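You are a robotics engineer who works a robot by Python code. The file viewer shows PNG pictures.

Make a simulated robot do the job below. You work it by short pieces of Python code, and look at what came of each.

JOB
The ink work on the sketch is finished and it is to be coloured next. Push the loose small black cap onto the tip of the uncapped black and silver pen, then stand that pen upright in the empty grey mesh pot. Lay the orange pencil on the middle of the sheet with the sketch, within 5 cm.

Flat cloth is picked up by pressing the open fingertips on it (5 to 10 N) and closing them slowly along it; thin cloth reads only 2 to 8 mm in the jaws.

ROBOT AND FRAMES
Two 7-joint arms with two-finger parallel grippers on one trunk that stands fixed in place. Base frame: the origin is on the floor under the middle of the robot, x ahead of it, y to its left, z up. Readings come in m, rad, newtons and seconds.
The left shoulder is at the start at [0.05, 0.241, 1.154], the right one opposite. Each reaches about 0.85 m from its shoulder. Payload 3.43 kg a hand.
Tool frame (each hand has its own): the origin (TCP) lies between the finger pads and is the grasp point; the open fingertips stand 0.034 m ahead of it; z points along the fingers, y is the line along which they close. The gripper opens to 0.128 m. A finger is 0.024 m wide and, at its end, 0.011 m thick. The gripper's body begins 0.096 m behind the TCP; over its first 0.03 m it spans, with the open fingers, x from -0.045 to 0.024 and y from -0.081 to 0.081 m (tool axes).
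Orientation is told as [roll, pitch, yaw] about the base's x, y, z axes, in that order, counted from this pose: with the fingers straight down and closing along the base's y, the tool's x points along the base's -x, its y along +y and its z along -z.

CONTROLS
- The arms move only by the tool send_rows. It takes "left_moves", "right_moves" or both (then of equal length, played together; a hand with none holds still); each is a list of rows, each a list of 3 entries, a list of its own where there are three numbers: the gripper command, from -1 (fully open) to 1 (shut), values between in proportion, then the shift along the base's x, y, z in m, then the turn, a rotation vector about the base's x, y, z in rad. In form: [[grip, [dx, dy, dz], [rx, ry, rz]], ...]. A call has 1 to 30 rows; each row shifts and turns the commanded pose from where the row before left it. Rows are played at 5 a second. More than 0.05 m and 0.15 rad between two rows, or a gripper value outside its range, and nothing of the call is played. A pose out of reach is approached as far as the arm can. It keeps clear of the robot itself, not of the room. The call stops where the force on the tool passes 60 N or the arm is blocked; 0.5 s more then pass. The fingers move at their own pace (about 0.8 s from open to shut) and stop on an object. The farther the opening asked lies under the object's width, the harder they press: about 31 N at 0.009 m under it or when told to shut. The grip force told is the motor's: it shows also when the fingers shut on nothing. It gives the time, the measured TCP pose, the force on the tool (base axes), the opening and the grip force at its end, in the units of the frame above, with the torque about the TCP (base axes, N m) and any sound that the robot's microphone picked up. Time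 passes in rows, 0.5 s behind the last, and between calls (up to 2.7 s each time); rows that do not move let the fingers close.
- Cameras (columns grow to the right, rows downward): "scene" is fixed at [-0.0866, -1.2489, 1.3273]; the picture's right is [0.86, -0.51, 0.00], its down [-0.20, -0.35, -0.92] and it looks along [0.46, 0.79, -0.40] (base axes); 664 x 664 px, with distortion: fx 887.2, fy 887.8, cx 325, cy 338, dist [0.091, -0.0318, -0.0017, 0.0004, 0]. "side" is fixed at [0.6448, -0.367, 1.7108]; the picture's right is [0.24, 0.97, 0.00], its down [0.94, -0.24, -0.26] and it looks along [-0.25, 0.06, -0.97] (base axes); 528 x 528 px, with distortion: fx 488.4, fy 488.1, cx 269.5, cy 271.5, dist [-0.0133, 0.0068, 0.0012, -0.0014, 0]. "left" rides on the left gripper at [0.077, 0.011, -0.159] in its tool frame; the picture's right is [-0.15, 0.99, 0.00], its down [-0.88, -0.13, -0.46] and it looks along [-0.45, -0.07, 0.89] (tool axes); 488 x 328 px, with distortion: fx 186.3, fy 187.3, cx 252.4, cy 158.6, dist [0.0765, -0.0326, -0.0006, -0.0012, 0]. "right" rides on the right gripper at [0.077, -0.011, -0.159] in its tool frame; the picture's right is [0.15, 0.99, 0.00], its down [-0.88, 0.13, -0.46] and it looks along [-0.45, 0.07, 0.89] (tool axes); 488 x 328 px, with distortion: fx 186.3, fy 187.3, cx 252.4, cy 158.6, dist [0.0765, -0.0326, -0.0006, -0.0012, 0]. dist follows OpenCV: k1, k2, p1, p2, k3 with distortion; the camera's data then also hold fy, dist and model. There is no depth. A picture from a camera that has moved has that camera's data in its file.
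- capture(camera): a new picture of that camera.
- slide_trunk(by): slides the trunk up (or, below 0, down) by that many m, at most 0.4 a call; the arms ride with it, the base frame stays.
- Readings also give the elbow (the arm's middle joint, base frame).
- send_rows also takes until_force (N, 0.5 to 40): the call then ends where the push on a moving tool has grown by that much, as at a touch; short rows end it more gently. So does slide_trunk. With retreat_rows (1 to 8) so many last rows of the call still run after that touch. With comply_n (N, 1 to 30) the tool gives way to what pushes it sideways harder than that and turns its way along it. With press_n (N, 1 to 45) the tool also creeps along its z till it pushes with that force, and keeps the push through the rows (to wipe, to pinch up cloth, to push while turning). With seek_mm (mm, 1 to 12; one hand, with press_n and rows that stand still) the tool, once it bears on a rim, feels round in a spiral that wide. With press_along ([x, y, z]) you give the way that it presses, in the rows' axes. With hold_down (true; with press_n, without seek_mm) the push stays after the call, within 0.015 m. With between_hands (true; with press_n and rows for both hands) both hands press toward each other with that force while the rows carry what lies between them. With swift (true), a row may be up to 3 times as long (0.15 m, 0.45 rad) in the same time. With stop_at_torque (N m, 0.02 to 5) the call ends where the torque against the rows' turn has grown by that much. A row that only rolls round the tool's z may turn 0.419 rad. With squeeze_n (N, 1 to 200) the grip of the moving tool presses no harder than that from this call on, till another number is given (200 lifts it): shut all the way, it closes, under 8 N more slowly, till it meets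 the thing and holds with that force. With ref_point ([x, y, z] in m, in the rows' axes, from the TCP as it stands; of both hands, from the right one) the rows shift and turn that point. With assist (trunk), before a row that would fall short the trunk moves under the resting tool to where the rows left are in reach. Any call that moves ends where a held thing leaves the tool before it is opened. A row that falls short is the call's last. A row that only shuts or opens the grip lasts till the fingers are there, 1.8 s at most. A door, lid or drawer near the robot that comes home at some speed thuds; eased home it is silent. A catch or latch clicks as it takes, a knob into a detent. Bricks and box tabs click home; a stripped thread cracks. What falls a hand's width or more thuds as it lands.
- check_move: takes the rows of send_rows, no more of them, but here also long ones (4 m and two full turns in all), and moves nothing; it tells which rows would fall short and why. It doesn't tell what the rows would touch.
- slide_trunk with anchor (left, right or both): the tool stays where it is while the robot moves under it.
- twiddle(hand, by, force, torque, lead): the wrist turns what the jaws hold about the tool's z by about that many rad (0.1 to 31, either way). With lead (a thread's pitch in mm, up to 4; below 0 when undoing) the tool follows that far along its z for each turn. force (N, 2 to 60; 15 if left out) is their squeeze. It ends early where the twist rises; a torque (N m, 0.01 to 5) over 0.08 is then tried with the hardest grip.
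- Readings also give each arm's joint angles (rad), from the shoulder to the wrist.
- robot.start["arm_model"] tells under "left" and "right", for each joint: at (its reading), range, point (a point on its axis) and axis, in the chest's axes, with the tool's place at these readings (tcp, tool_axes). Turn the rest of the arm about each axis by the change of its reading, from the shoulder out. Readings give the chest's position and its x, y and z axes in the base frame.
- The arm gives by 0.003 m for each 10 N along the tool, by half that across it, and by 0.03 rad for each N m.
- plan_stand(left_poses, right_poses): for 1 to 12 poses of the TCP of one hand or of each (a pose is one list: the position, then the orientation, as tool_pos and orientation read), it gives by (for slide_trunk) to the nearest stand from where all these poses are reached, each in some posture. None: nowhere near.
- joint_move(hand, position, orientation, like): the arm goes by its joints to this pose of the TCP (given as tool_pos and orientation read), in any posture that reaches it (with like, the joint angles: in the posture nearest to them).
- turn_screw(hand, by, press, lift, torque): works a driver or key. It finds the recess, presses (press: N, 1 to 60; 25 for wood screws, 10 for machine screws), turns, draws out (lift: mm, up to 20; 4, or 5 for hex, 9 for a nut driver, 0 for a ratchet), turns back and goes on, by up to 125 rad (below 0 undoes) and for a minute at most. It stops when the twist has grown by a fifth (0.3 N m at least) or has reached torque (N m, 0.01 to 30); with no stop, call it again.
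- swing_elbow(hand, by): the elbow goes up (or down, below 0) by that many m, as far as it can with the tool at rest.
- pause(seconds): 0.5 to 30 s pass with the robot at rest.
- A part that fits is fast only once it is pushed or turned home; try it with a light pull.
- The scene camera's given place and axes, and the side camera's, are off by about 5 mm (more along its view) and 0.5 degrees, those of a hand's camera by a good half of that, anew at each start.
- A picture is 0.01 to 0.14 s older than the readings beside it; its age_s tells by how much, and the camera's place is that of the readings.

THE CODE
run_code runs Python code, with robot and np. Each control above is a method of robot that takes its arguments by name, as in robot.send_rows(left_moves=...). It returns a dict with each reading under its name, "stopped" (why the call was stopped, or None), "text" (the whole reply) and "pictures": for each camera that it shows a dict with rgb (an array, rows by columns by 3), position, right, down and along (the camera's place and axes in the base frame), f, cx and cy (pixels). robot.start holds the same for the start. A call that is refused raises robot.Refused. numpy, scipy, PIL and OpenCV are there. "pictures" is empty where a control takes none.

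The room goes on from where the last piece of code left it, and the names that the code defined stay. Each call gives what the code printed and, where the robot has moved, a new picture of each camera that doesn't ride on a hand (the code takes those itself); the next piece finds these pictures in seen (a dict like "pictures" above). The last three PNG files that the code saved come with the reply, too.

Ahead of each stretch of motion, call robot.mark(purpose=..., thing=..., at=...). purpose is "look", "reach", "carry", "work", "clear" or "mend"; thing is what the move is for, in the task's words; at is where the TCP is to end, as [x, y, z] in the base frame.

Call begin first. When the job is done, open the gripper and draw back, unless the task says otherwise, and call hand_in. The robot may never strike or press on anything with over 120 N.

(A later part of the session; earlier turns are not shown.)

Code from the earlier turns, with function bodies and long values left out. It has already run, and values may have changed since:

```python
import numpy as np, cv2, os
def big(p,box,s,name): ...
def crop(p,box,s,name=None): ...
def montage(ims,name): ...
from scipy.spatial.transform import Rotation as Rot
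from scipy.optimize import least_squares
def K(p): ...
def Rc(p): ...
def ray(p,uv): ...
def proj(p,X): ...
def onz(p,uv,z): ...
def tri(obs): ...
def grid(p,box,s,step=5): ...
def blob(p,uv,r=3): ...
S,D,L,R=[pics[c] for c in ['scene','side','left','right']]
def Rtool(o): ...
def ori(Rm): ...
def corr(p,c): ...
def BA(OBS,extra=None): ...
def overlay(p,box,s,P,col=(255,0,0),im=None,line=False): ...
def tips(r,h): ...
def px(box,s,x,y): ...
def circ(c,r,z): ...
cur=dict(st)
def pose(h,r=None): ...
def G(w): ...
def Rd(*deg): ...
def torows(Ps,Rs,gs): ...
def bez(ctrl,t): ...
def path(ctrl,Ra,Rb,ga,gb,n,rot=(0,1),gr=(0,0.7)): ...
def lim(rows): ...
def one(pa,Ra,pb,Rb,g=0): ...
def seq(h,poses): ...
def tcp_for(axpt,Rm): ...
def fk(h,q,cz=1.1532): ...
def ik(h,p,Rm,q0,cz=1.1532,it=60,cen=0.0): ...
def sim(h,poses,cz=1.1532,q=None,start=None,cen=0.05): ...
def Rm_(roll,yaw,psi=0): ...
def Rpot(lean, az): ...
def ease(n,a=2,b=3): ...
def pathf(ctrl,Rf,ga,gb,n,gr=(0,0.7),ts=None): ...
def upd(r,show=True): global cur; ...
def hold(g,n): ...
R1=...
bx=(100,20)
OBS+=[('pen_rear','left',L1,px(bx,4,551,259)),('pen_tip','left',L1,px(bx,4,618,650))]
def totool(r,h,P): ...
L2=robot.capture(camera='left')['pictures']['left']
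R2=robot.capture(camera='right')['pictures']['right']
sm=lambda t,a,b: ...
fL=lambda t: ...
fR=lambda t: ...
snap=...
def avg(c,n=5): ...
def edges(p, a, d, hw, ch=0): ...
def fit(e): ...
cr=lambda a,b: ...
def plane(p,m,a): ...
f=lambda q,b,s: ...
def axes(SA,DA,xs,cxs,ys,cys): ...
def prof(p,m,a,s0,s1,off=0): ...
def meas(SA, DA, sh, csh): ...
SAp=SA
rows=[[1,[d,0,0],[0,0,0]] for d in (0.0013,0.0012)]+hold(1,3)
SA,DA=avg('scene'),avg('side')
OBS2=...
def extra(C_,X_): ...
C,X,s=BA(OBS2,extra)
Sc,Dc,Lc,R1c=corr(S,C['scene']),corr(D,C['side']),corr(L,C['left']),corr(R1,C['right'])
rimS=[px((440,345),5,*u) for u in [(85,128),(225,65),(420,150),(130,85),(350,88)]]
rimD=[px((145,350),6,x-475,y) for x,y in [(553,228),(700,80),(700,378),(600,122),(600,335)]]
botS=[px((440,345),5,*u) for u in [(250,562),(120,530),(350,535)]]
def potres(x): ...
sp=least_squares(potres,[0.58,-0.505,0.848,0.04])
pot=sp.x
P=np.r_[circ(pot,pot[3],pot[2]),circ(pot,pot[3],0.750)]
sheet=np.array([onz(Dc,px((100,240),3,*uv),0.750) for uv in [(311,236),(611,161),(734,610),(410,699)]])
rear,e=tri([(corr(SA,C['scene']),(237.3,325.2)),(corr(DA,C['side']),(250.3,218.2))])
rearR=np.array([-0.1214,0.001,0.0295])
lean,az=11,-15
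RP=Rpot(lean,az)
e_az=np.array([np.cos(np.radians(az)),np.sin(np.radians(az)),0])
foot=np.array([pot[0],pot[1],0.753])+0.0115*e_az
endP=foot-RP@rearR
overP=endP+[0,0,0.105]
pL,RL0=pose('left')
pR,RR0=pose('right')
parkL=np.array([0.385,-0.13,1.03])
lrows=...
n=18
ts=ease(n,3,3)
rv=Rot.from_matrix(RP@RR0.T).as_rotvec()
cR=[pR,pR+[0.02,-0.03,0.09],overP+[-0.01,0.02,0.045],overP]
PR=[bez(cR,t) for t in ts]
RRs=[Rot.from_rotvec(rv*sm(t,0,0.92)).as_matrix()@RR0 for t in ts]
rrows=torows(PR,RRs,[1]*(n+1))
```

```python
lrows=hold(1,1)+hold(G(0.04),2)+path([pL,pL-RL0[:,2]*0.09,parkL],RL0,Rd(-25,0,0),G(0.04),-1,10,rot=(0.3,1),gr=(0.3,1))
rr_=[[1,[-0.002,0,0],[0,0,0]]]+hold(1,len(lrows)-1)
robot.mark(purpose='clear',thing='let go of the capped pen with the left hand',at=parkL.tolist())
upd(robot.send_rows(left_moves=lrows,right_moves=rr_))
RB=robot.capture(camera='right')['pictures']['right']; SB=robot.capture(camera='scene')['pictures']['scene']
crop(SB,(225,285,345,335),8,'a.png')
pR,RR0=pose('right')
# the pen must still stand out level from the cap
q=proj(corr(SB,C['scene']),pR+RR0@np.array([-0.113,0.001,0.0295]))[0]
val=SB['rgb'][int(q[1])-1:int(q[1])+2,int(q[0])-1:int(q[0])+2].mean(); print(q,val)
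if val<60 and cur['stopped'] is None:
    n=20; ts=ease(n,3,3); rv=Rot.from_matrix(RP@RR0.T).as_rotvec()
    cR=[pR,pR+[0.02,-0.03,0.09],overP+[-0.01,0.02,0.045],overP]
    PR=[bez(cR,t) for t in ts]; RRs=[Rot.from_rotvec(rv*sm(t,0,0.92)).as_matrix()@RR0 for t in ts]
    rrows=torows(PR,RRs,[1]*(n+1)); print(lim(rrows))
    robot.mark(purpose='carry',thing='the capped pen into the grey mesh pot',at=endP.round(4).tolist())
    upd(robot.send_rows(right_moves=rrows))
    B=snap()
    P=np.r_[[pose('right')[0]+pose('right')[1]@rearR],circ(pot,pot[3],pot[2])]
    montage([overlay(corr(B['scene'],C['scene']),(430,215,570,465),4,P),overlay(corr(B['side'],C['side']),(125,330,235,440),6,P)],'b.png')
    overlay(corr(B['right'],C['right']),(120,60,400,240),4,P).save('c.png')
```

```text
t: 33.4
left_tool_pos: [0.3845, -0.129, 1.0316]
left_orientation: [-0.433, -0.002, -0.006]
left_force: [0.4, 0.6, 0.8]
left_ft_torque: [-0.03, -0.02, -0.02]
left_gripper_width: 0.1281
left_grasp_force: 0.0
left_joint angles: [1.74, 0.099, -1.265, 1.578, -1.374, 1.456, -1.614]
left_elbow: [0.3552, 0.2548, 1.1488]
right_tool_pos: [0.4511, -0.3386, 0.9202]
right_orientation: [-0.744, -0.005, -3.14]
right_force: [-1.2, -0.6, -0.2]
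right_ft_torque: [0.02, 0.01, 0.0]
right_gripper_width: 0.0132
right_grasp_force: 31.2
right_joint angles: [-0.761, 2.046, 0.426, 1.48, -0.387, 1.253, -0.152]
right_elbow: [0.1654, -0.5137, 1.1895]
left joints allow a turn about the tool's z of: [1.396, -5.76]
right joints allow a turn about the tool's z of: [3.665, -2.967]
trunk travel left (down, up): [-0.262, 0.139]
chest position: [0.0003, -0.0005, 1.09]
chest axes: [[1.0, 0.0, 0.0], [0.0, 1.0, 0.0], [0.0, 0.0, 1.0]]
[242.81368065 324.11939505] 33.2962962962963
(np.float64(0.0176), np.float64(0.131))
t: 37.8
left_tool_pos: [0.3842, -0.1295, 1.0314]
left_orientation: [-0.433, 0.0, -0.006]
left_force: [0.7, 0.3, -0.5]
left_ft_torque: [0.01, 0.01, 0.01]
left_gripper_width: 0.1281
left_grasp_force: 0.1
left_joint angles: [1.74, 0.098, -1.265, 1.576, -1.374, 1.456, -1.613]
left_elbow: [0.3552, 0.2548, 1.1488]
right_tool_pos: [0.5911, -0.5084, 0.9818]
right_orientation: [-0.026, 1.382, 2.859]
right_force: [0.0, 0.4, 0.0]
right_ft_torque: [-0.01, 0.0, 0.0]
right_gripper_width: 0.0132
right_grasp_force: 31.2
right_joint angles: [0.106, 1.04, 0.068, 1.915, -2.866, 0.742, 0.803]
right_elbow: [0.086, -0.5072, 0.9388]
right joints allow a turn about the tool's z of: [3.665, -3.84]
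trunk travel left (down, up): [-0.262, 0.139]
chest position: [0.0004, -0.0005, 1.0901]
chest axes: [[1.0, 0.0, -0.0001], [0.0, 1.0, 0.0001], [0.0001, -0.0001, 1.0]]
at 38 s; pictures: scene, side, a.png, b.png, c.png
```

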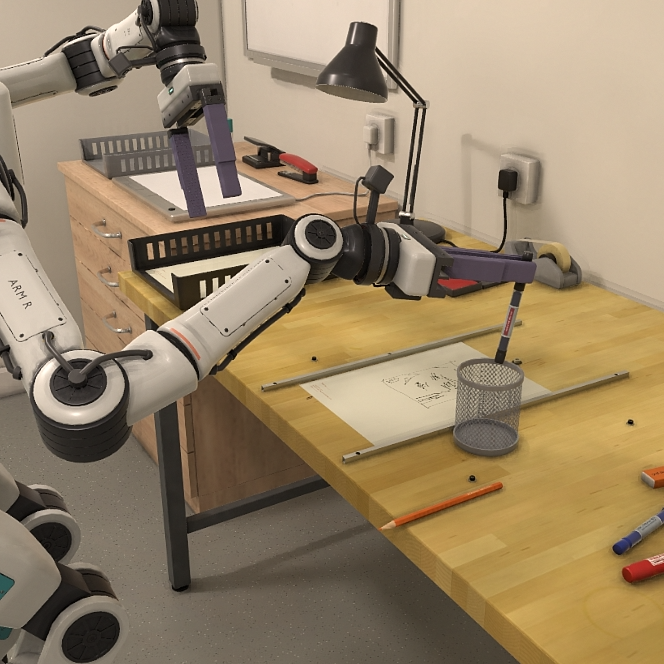

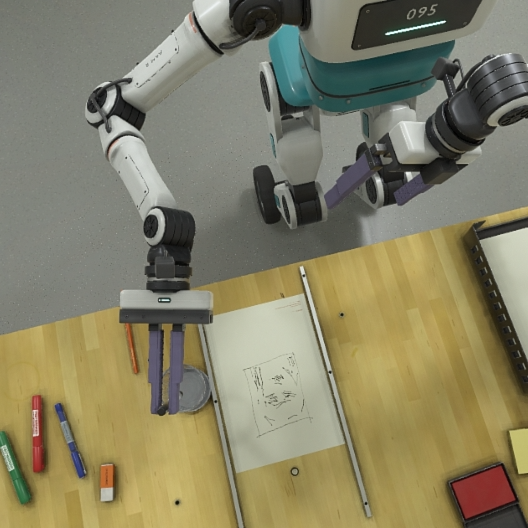

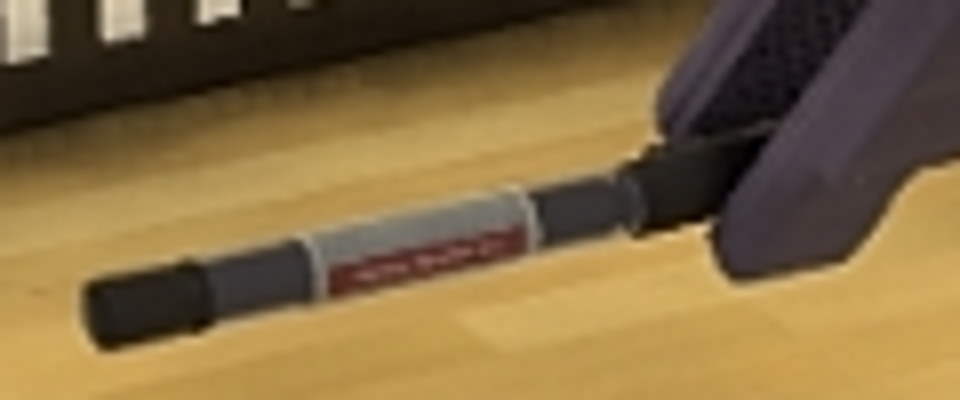

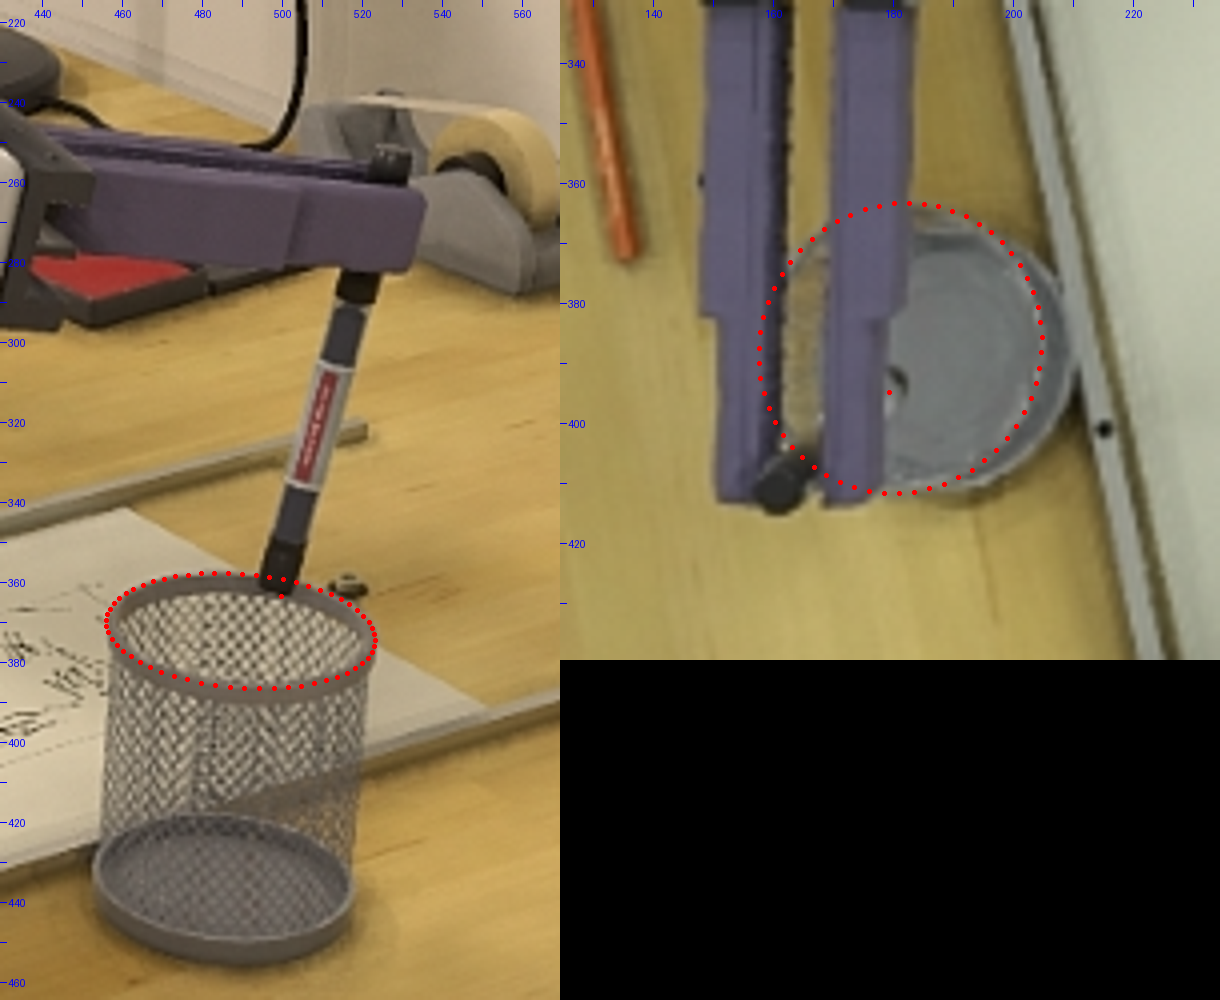

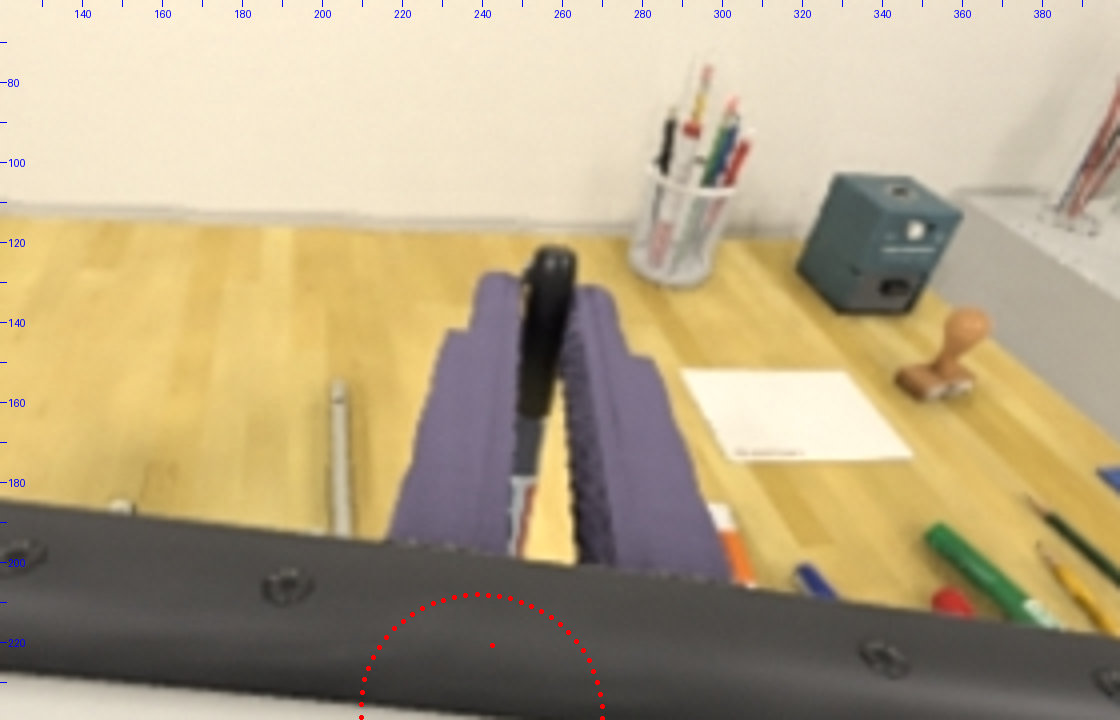

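```python
pR,RR0=pose('right')
gpen=np.array([0.447,-0.6013])
print(robot.check_move(right_moves=seq('right',[(endP-[0,0,0.004],RP),(endP-RP[:,2]*0.07+[0,0,0.01],RP),([*gpen,0.85],Rd(0,0,180)),([*gpen,0.785],Rd(0,0,180)),([0.45,-0.45,0.86],Rd(0,0,180)),([0.605,-0.35,0.785],Rd(0,0,180))]))['text'])
ck=robot.check_move(right_moves=seq('right',[(endP-[0,0,0.006],RP)]))['text']; print(ck)
if 'every row' in ck:
    a=endP+[0,0,0.014]
    upd(robot.send_rows(right_moves=path([pR,a],RR0,RP,1,1,8)),False)
    print(cur['right_tool_pos'],cur['right_force'],cur['stopped'])
    rows=[[1,[0,0,-0.003],[0,0,0]] for _ in range(3)]+[[1,[0,0,-0.0012],[0,0,0]] for _ in range(10)]
    upd(robot.send_rows(right_moves=rows,until_force=2))
    B=snap()
    P=np.r_[[pose('right')[0]+pose('right')[1]@rearR],circ(pot,pot[3],pot[2])]
    montage([overlay(corr(B['scene'],C['scene']),(430,315,570,465),5,P),overlay(corr(B['side'],C['side']),(135,340,235,440),6,P)],'b.png')
```

```text
every row is in reach
every row is in reach
[0.5895, -0.5046, 0.8928] [-0.3, -0.2, -0.4] None
t: 42.2
left_tool_pos: [0.3842, -0.1295, 1.0316]
left_orientation: [-0.432, 0.0, -0.007]
left_force: [0.4, 0.1, -0.5]
left_ft_torque: [0.02, -0.02, 0.02]
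left_gripper_width: 0.1281
left_grasp_force: 0.1
left_joint angles: [1.74, 0.098, -1.265, 1.576, -1.374, 1.456, -1.613]
left_elbow: [0.3538, 0.2536, 1.1512]
right_tool_pos: [0.589, -0.5044, 0.8797]
right_orientation: [0.016, 1.38, 2.899]
right_force: [0.6, 0.0, 0.7]
right_ft_torque: [-0.01, 0.01, 0.01]
right_gripper_width: 0.0132
right_grasp_force: 30.5
right_joint angles: [0.068, 0.489, 0.297, 1.798, -2.829, 0.607, 0.159]
right_elbow: [0.0856, -0.3936, 0.8212]
right joints allow a turn about the tool's z of: [2.967, -3.142]
trunk travel left (down, up): [-0.262, 0.139]
chest position: [0.0003, -0.0004, 1.0904]
chest axes: [[1.0, 0.0, 0.0], [0.0, 1.0, -0.0001], [0.0, 0.0001, 1.0]]
stopped in row 10 (right hand): the force on the tool changed by as much as was asked; the commanded pose now lies on the row's line, as far along as the tool got
at 42 s; pictures: scene, side, b.png
```

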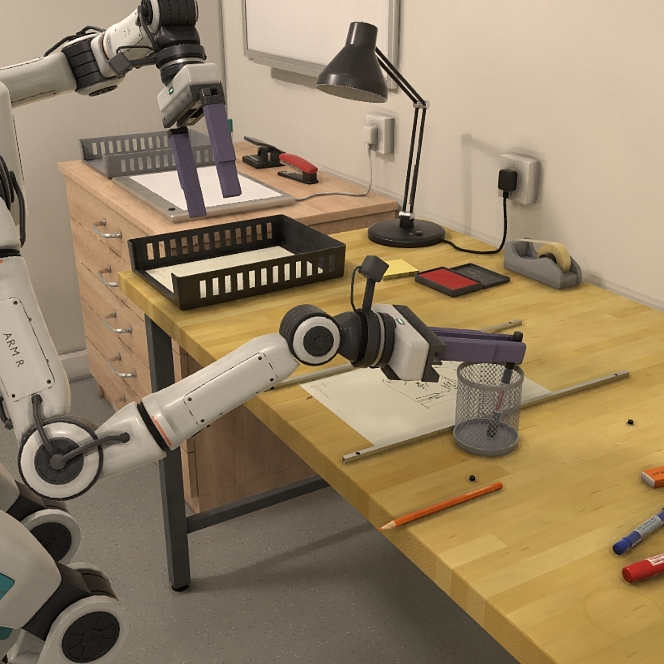

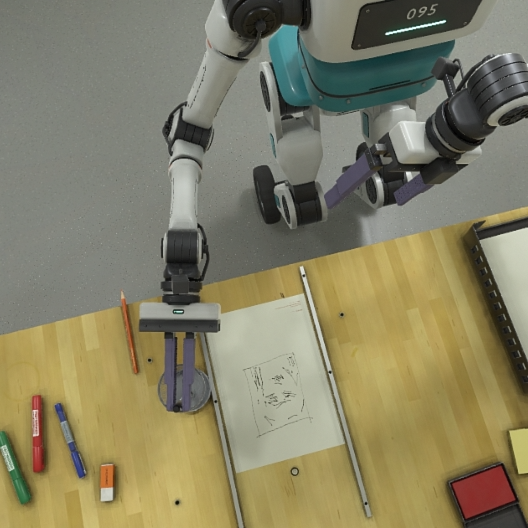

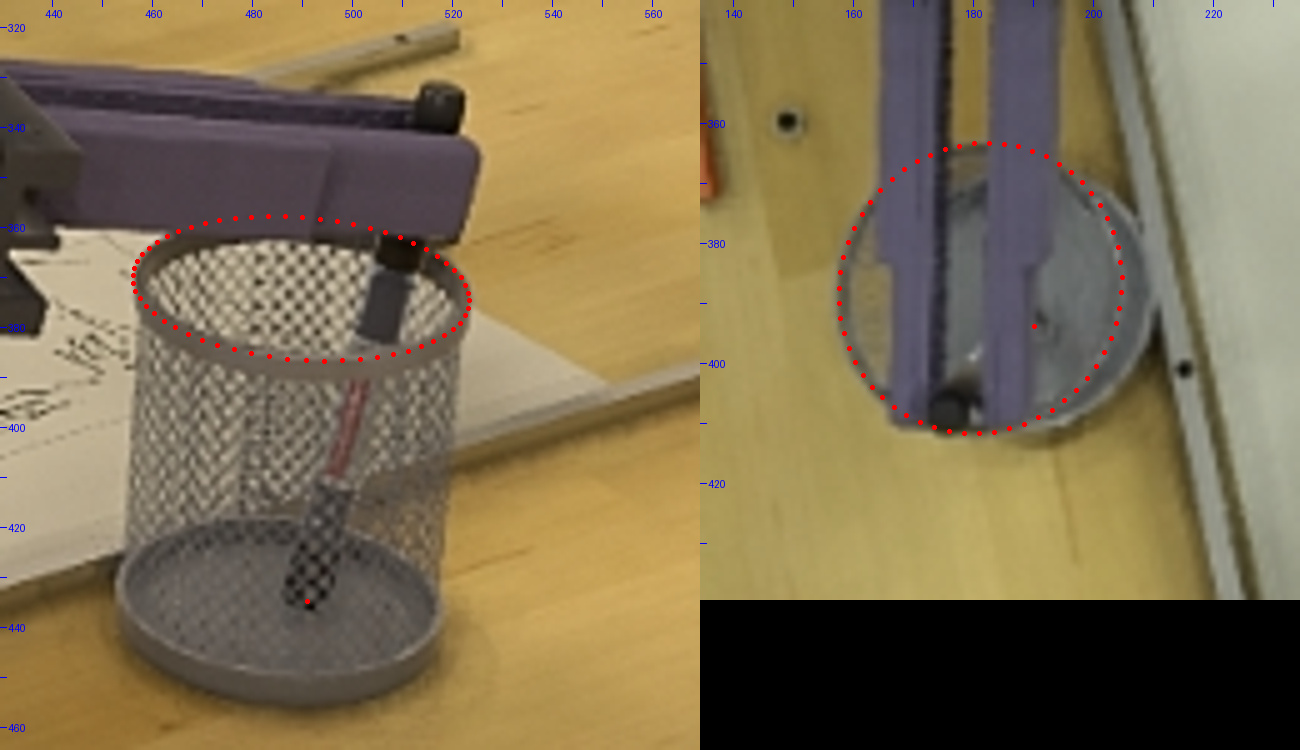

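```python
pR,RR0=pose('right')
robot.mark(purpose='clear',thing='let go of the pen in the pot',at=(pR-RR0[:,2]*0.07+[0,0,0.02]).round(4).tolist())
upd(robot.send_rows(right_moves=hold(G(0.018),1)+hold(G(0.036),2)))
B=snap()
P=circ(pot,pot[3],pot[2])
montage([overlay(corr(B['scene'],C['scene']),(430,315,570,465),5,P),overlay(corr(B['side'],C['side']),(135,340,235,440),6,P)],'b.png')
crop(B['right'],(180,90,330,220),6,'c.png')
```

```text
t: 43.6
left_tool_pos: [0.3842, -0.1295, 1.0316]
left_orientation: [-0.432, 0.0, -0.005]
left_force: [0.5, -0.4, 0.2]
left_mean force: [0.06, -0.23, -0.06]
left_ft_torque: [0.03, 0.03, -0.03]
left_gripper_width: 0.1281
left_grasp_force: 0.0
left_joint angles: [1.74, 0.098, -1.265, 1.576, -1.374, 1.456, -1.613]
left_elbow: [0.3516, 0.2527, 1.15]
right_tool_pos: [0.5889, -0.5044, 0.8794]
right_orientation: [0.016, 1.38, 2.899]
right_force: [0.5, -0.9, 0.2]
right_mean force: [0.05, -0.06, -0.03]
right_ft_torque: [0.01, 0.04, -0.02]
right_gripper_width: 0.0355
right_grasp_force: 0.1
right_joint angles: [0.068, 0.489, 0.297, 1.798, -2.829, 0.606, 0.159]
right_elbow: [0.0857, -0.391, 0.8217]
right joints allow a turn about the tool's z of: [2.967, -3.142]
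trunk travel left (down, up): [-0.262, 0.139]
chest position: [0.0003, -0.0005, 1.0904]
chest axes: [[1.0, 0.0, 0.0], [0.0, 1.0, 0.0], [0.0, 0.0, 1.0]]
at 44 s; pictures: scene, side, b.png, c.png
```

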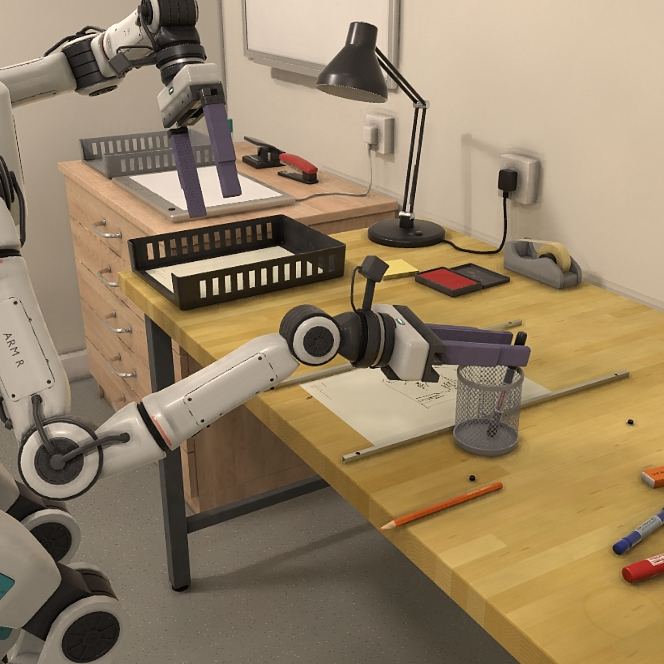

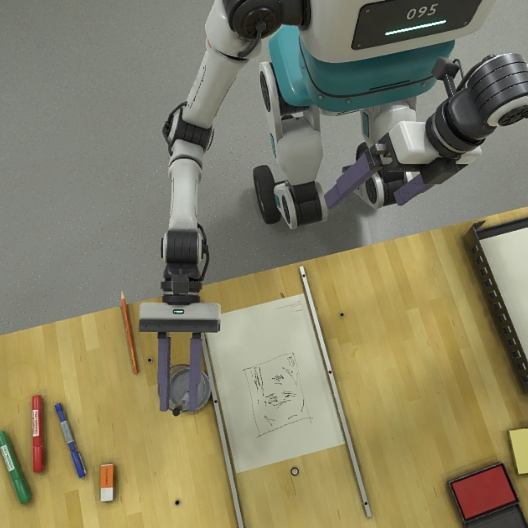

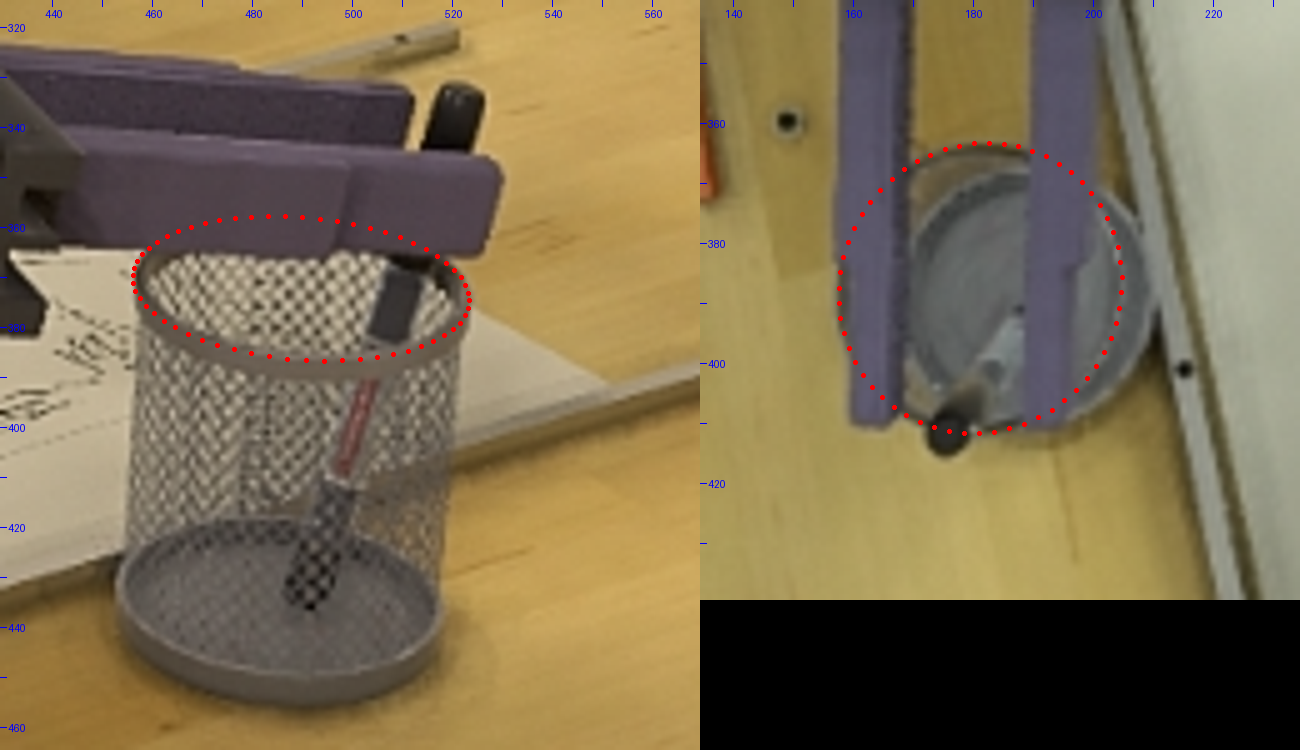

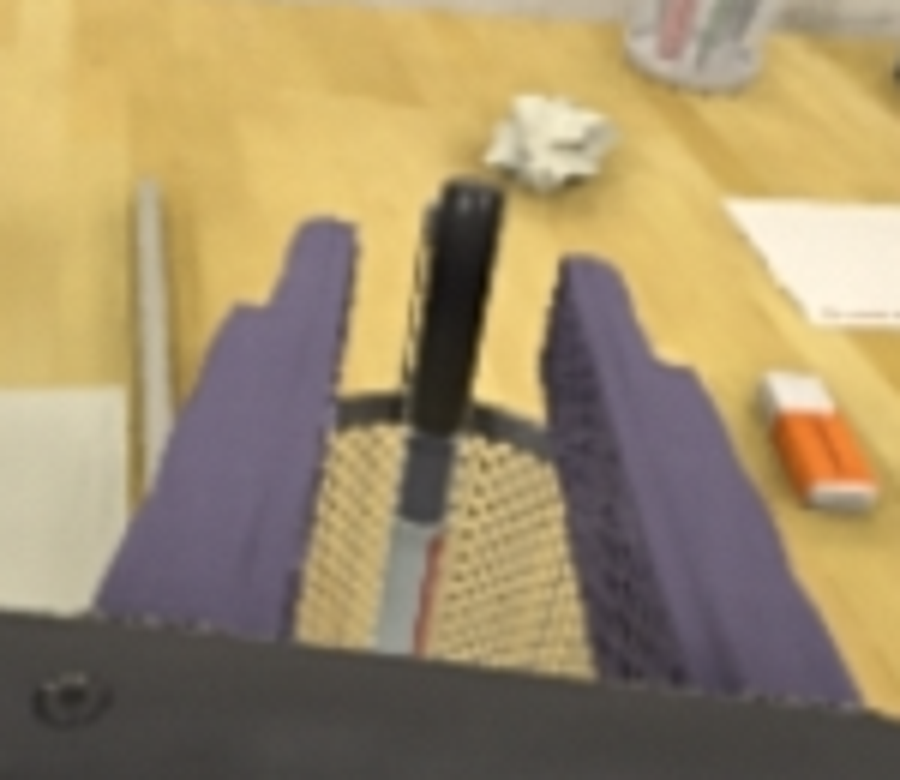

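```python
pR,RR0=pose('right'); RD=Rd(0,0,180)
gpen=np.array([0.447,-0.6012])
n=20; ts=ease(n,2,4); rv=Rot.from_matrix(RD@RR0.T).as_rotvec()
cR=[pR,pR-RR0[:,2]*0.10+[0,0,0.03],[0.447,-0.59,0.93],[*gpen,0.812]]
PR=[bez(cR,t) for t in ts]; RRs=[Rot.from_rotvec(rv*sm(t,0.1,0.9)).as_matrix()@RR0 for t in ts]
loc=np.array([[x,y,z] for x in(-.014,.014) for y in(-.033,-.018,.018,.033) for z in np.linspace(-0.096,0.034,14)]+[[x,y,z] for x in(-.045,.024) for y in np.linspace(-.085,.085,9) for z in(-.096,-.13)])
def potdist(p,Rm):
    W=p+loc@Rm.T; dr=np.maximum(np.linalg.norm(W[:,:2]-pot[:2],axis=1)-0.041,0); dz=np.maximum(W[:,2]-0.847,0)
    return np.hypot(dr,dz).min(),W[:,2].min()
print([np.round(potdist(p,Q),3).tolist() for p,Q in zip(PR,RRs)])
rrows=torows(PR,RRs,[G(0.036)]*(n+1)); print(lim(rrows))
ck=robot.check_move(right_moves=rrows+[[0,[0,0,-0.028],[0,0,0]]])['text']; print(ck)
if 'every row' in ck and lim(rrows)[1]<=0.15 and min(potdist(p,Q)[0] for p,Q in zip(PR,RRs))>0.01:
    robot.mark(purpose='reach',thing='the orange pencil',at=[*gpen.tolist(),0.785])
    upd(robot.send_rows(right_moves=rrows))
    B=snap()
    overlay(corr(B['right'],C['right']),(190,20,330,220),5,np.array([[0.5297,-0.6003,.7537],[0.4637,-0.6013,.7537],[0.3777,-0.6015,.7537]])).save('a.png')
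    crop(B['scene'],(370,315,570,540),4,'b.png')
```

```text
[[0.012, 0.853], [0.015, 0.856], [0.02, 0.861], [0.027, 0.87], [0.03, 0.877], [0.032, 0.879], [0.033, 0.88], [0.034, 0.879], [0.04, 0.877], [0.048, 0.874], [0.05, 0.869], [0.053, 0.864], [0.059, 0.857], [0.067, 0.849], [0.076, 0.84], [0.085, 0.828], [0.092, 0.815], [0.095, 0.801], [0.096, 0.79], [0.097, 0.782], [0.095, 0.778]]
(np.float64(0.0168), np.float64(0.129))
every row is in reach
t: 48.1
left_tool_pos: [0.3842, -0.1295, 1.0316]
left_orientation: [-0.432, 0.0, -0.005]
left_force: [0.4, -0.1, -0.9]
left_ft_torque: [0.01, -0.06, 0.01]
left_gripper_width: 0.1281
left_grasp_force: 0.1
left_joint angles: [1.74, 0.098, -1.265, 1.576, -1.374, 1.456, -1.613]
left_elbow: [0.3516, 0.2527, 1.15]
right_tool_pos: [0.4493, -0.6031, 0.8102]
right_orientation: [0.0, -0.003, -3.141]
right_force: [0.0, 0.2, -0.6]
right_ft_torque: [-0.01, 0.03, -0.02]
right_gripper_width: 0.0355
right_grasp_force: 0.1
right_joint angles: [0.745, 1.072, -0.344, 1.107, -2.115, 1.796, -0.258]
right_elbow: [0.1704, -0.5121, 0.99]
right joints allow a turn about the tool's z of: [3.491, -2.793]
trunk travel left (down, up): [-0.262, 0.139]
chest position: [0.0003, -0.0005, 1.0903]
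chest axes: [[1.0, 0.0, 0.0], [0.0, 1.0, 0.0], [0.0, 0.0, 1.0]]
at 48 s; pictures: scene, side, a.png, b.png
```

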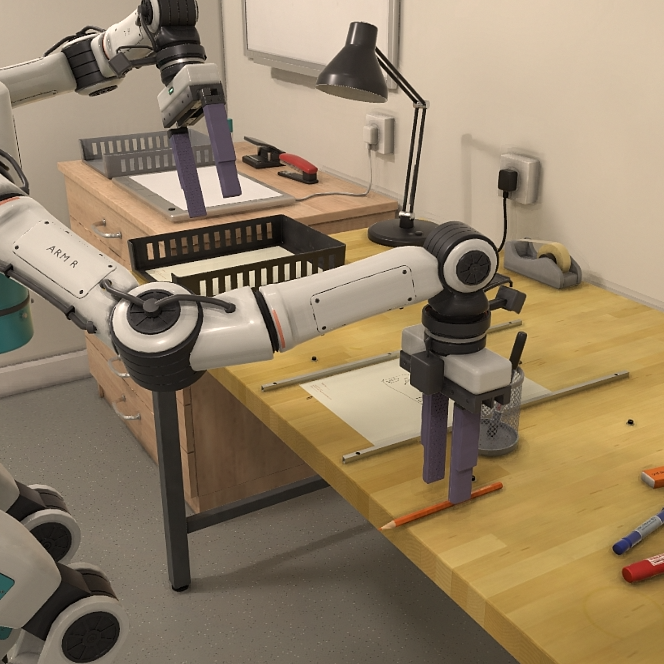

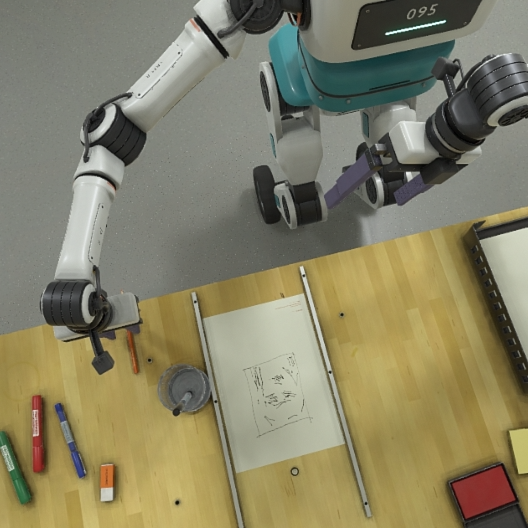

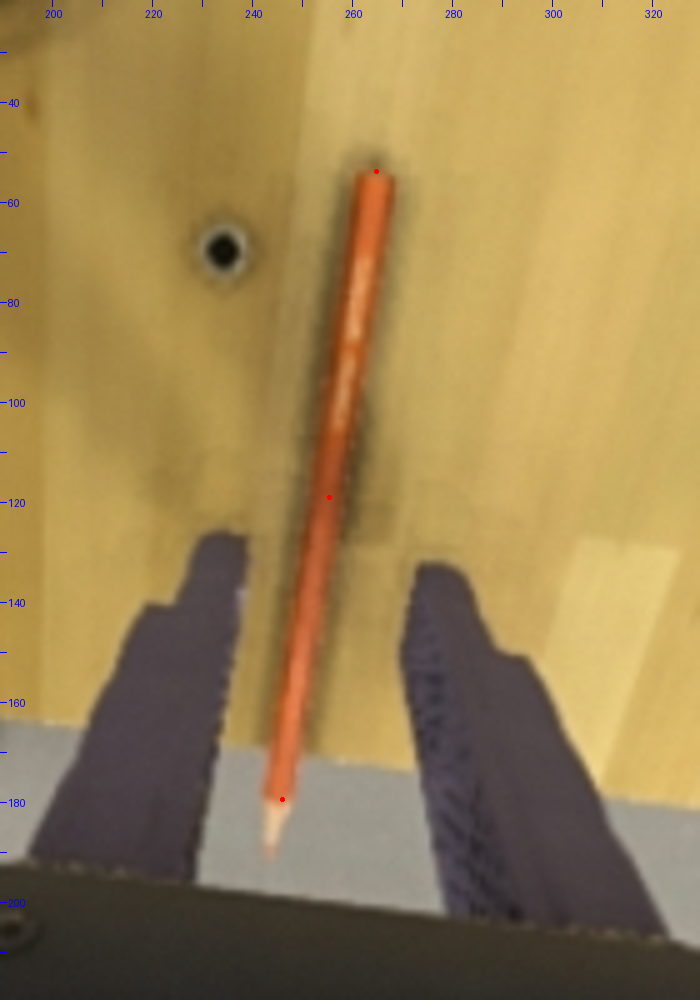

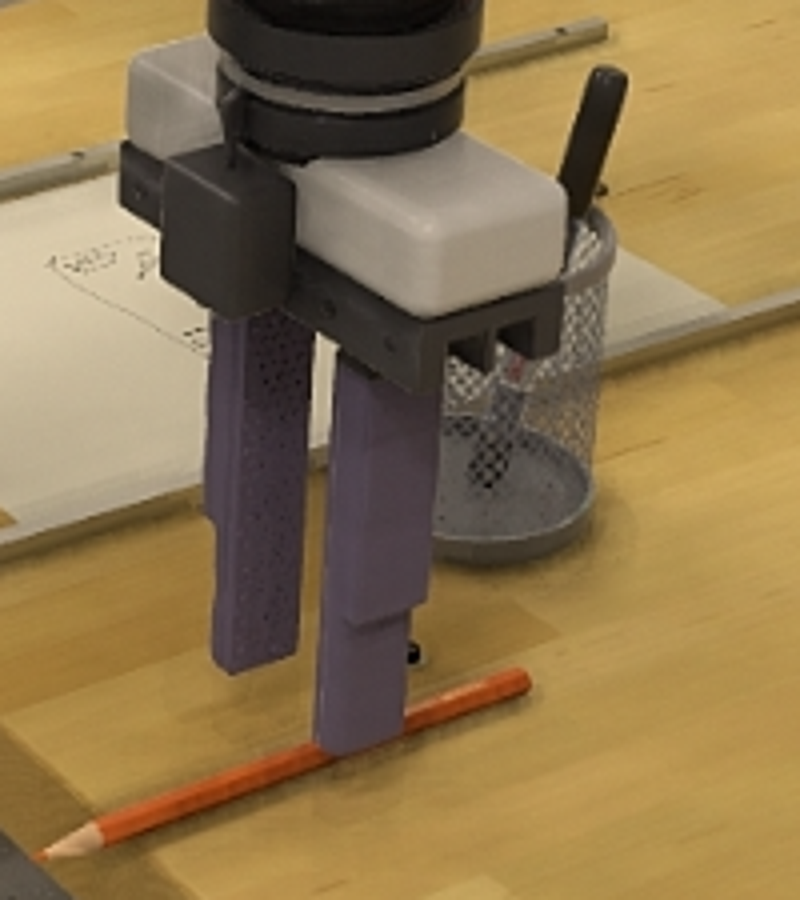

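```python
pR,RR0=pose('right'); g=G(0.026)
rows=path([pR,[0.447,-0.6008,0.80],[0.447,-0.6008,0.788]],RR0,RD,G(0.036),g,4)+[[g,[0,0,-0.0012],[0,0,0]] for _ in range(6)]+[[g,[0,0,0.0006],[0,0,0]]]
upd(robot.send_rows(right_moves=rows,until_force=2.5,retreat_rows=1))
if 0.782<cur['right_tool_pos'][2]<0.787 and abs(cur['right_force'][2])<4:
    upd(robot.send_rows(right_moves=[[x,[0,0,0],[0,0,0]] for x in (G(0.016),G(0.010),G(0.005),1)]))
B=snap()
crop(B['right'],(190,20,330,220),5,'a.png')
crop(B['scene'],(370,430,530,540),6,'b.png')
```

```text
t: 51.0
left_tool_pos: [0.3842, -0.1295, 1.0316]
left_orientation: [-0.432, 0.0, -0.005]
left_force: [-0.9, 1.0, 0.1]
left_ft_torque: [0.03, -0.04, -0.02]
left_gripper_width: 0.1281
left_grasp_force: 0.0
left_joint angles: [1.74, 0.098, -1.265, 1.576, -1.374, 1.456, -1.613]
left_elbow: [0.3516, 0.2527, 1.15]
right_tool_pos: [0.4459, -0.6004, 0.7835]
right_orientation: [0.001, -0.001, -3.141]
right_force: [0.0, 0.7, 0.5]
right_ft_torque: [0.03, -0.01, -0.02]
right_gripper_width: 0.0254
right_grasp_force: 0.1
right_joint angles: [0.682, 1.066, -0.344, 1.112, -2.103, 1.735, -0.248]
right_elbow: [0.1631, -0.5114, 0.982]
right joints allow a turn about the tool's z of: [3.491, -2.793]
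trunk travel left (down, up): [-0.262, 0.139]
chest position: [0.0003, -0.0005, 1.0903]
chest axes: [[1.0, 0.0, 0.0], [0.0, 1.0, 0.0], [0.0, 0.0, 1.0]]
stopped in row 11 (right hand): the force on the tool changed by as much as was asked; the commanded pose now lies on the row's line, as far along as the tool got
t: 57.9
left_tool_pos: [0.3842, -0.1295, 1.0316]
left_orientation: [-0.432, 0.0, -0.005]
left_force: [-0.4, 0.6, -0.3]
left_mean force: [0.01, -0.03, 0.08]
left_ft_torque: [-0.01, -0.02, -0.01]
left_gripper_width: 0.1281
left_grasp_force: 0.0
left_joint angles: [1.74, 0.098, -1.265, 1.576, -1.374, 1.456, -1.613]
left_elbow: [0.3516, 0.2527, 1.15]
right_tool_pos: [0.4467, -0.6002, 0.7843]
right_orientation: [0.004, 0.001, -3.142]
right_force: [-0.6, 0.3, 0.8]
right_mean force: [0.0, -0.04, -0.03]
right_ft_torque: [-0.01, -0.02, 0.0]
right_gripper_width: 0.0079
right_grasp_force: 10.6
right_joint angles: [0.672, 1.072, -0.339, 1.122, -2.098, 1.73, -0.244]
right_elbow: [0.1641, -0.5106, 0.9845]
right joints allow a turn about the tool's z of: [3.491, -2.793]
trunk travel left (down, up): [-0.262, 0.139]
chest position: [0.0003, -0.0005, 1.0903]
chest axes: [[1.0, 0.0, 0.0], [0.0, 1.0, 0.0], [0.0, 0.0, 1.0]]
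at 58 s; pictures: scene, side, a.png, b.png
```

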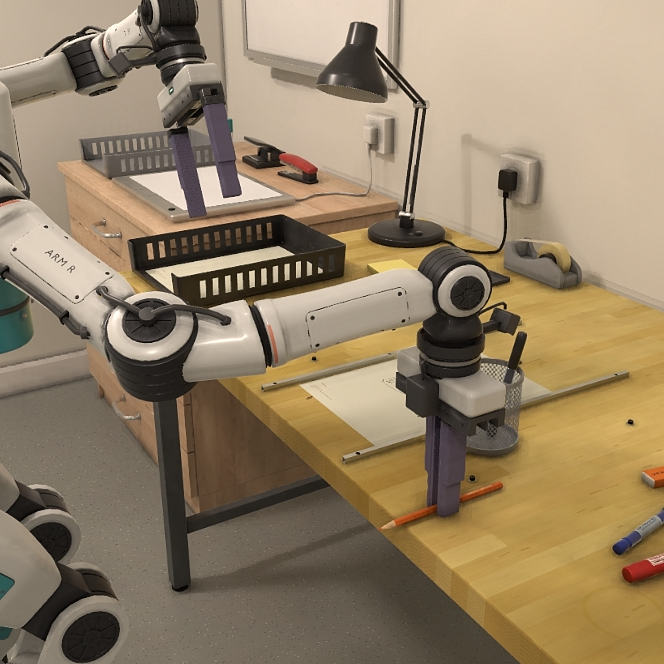

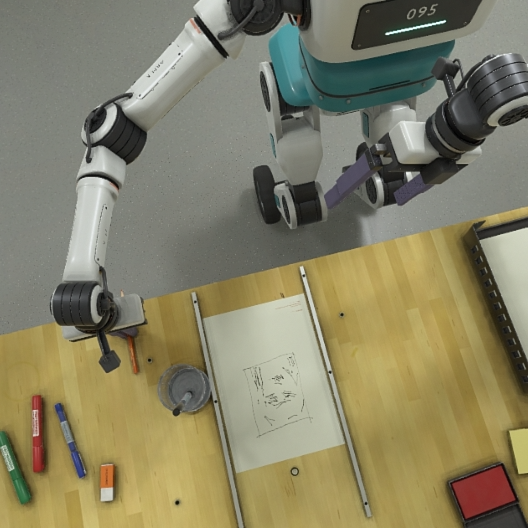

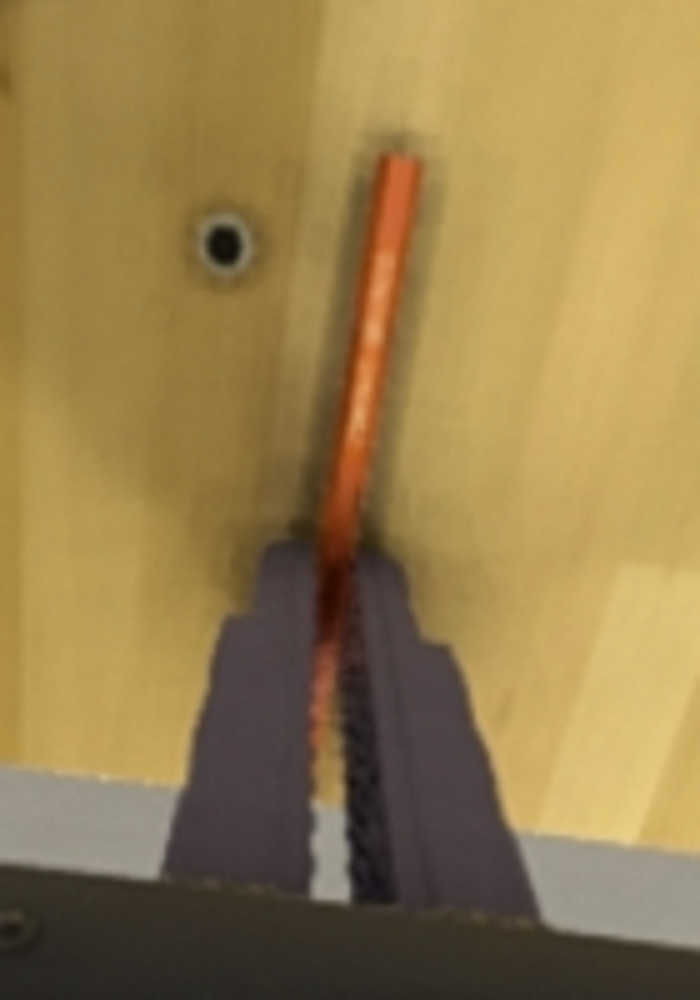

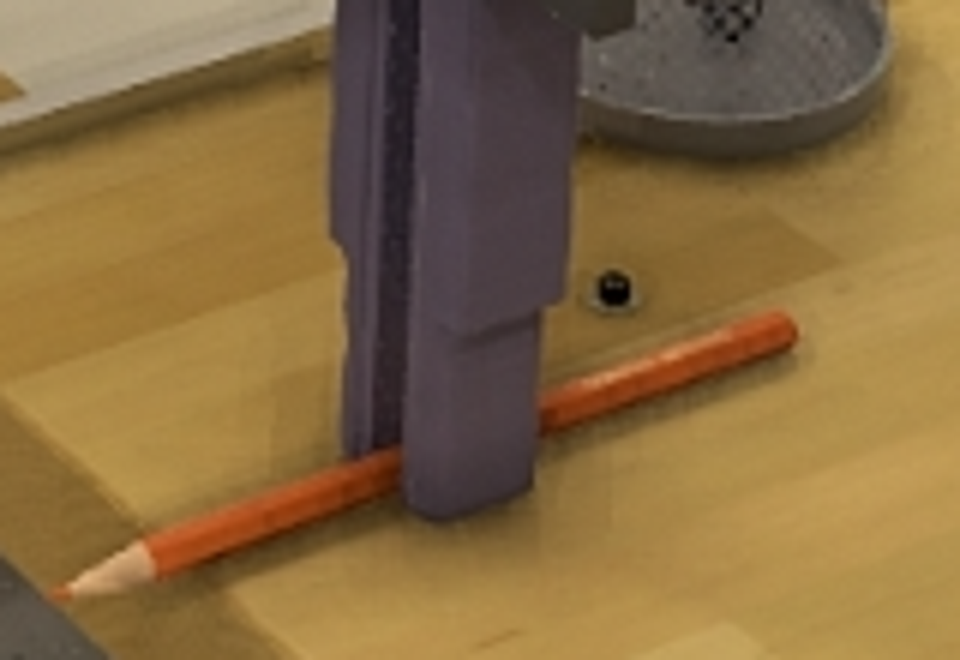

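```python
pR,RR0=pose('right')
tgt=np.array([0.605+0.003,-0.3497,0.796])
n=18; ts=ease(n,2,4)
cR=[pR,pR+[-0.01,0,0.12],[0.40,-0.40,0.93],[0.608,-0.35,0.89],tgt]
PR=[bez(cR,t) for t in ts]
loc0=loc
loc=np.r_[loc0,[[x,0,0.030] for x in np.linspace(-0.09,0.085,12)]]
print([np.round(potdist(p,RD),3).tolist() for p in PR]); print(np.round(PR[::3],3))
rows=hold(1,1)+torows(PR,[RR0]+[RD]*n,[1]*(n+1)); print(lim(rows))
ck=robot.check_move(right_moves=rows+[[1,[0,0,-0.013],[0,0,0]]])['text']; print(ck)
if 'every row' in ck and min(potdist(p,RD)[0] for p in PR)>0.02:
    robot.mark(purpose='carry',thing='the orange pencil to the middle of the sheet with the sketch',at=[0.608,-0.3497,0.785])
    upd(robot.send_rows(right_moves=rows))
    B=snap()
    overlay(corr(B['right'],C['right']),(100,0,400,220),4,np.array([sheet.mean(0)])).save('a.png')
    overlay(corr(B['scene'],C['scene']),(290,300,570,470),4,np.array([sheet.mean(0)])).save('b.png')
```

```text
[[0.067, 0.75], [0.067, 0.761], [0.064, 0.78], [0.055, 0.805], [0.041, 0.825], [0.026, 0.84], [0.015, 0.851], [0.017, 0.859], [0.024, 0.862], [0.037, 0.861], [0.049, 0.857], [0.051, 0.849], [0.058, 0.838], [0.068, 0.824], [0.077, 0.806], [0.08, 0.79], [0.068, 0.777], [0.06, 0.767], [0.056, 0.762]]
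[[ 0.447 -0.6    0.784]
 [ 0.441 -0.582  0.839]
 [ 0.447 -0.513  0.885]
 [ 0.486 -0.435  0.895]
 [ 0.55  -0.377  0.872]
 [ 0.601 -0.352  0.824]
 [ 0.608 -0.35   0.796]]
(np.float64(0.0303), np.float64(0.004))
every row is in reach
at 58 s; pictures: scene, side
```

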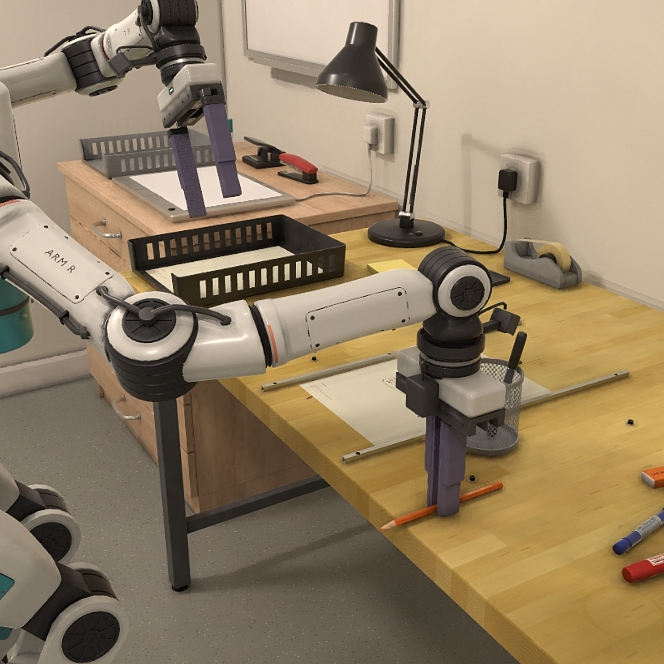

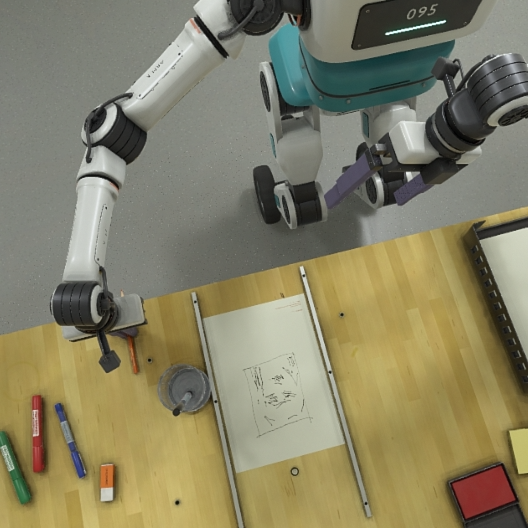

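```python
cR=[pR,pR+[-0.015,0,0.16],[0.385,-0.40,0.95],[0.608,-0.35,0.89],tgt]
PR=[bez(cR,t) for t in ts]
print(min(potdist(bez(cR,t),RD)[0] for t in np.linspace(0,1,60)))
rows=hold(1,1)+torows(PR,[RR0]+[RD]*n,[1]*(n+1)); print(lim(rows))
ck=robot.check_move(right_moves=rows+[[1,[0,0,-0.013],[0,0,0]]])['text']; print(ck)
if 'every row' in ck and min(potdist(p,RD)[0] for p in PR)>0.025:
    robot.mark(purpose='carry',thing='the orange pencil to the middle of the sheet with the sketch',at=[0.608,-0.3497,0.785])
    upd(robot.send_rows(right_moves=rows))
    B=snap()
    overlay(corr(B['right'],C['right']),(100,0,400,220),4,np.array([sheet.mean(0)])).save('a.png')
    overlay(corr(B['scene'],C['scene']),(290,300,570,470),4,np.array([sheet.mean(0)])).save('b.png')
```

```text
0.03479576285854797
(np.float64(0.034), np.float64(0.004))
every row is in reach
t: 60.5
left_tool_pos: [0.384, -0.1294, 1.0319]
left_orientation: [-0.434, 0.0, -0.007]
left_force: [0.5, -0.3, 0.0]
left_ft_torque: [0.01, 0.01, 0.02]
left_gripper_width: 0.1281
left_grasp_force: 0.0
left_joint angles: [1.745, 0.096, -1.26, 1.571, -1.368, 1.461, -1.614]
left_elbow: [0.3544, 0.2537, 1.1485]
right_tool_pos: [0.4703, -0.4431, 0.9116]
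right_orientation: [-0.001, 0.003, 3.141]
right_force: [-0.3, 0.6, -0.2]
right_ft_torque: [0.0, 0.01, -0.04]
right_gripper_width: 0.0
right_grasp_force: 24.2
right_joint angles: [1.234, 1.122, -0.913, 1.517, -1.742, 1.909, 0.318]
right_elbow: [0.1925, -0.5161, 1.0515]
right joints allow a turn about the tool's z of: [2.618, -3.316]
trunk travel left (down, up): [-0.261, 0.14]
chest position: [-0.0005, 0.0001, 1.0866]
chest axes: [[1.0, 0.0001, 0.0], [-0.0001, 1.0, -0.0002], [0.0, 0.0002, 1.0]]
stopped in row 11 (right hand): the held thing left the tool; the commanded pose is now the measured one
at 61 s; pictures: scene, side, a.png, b.png
```

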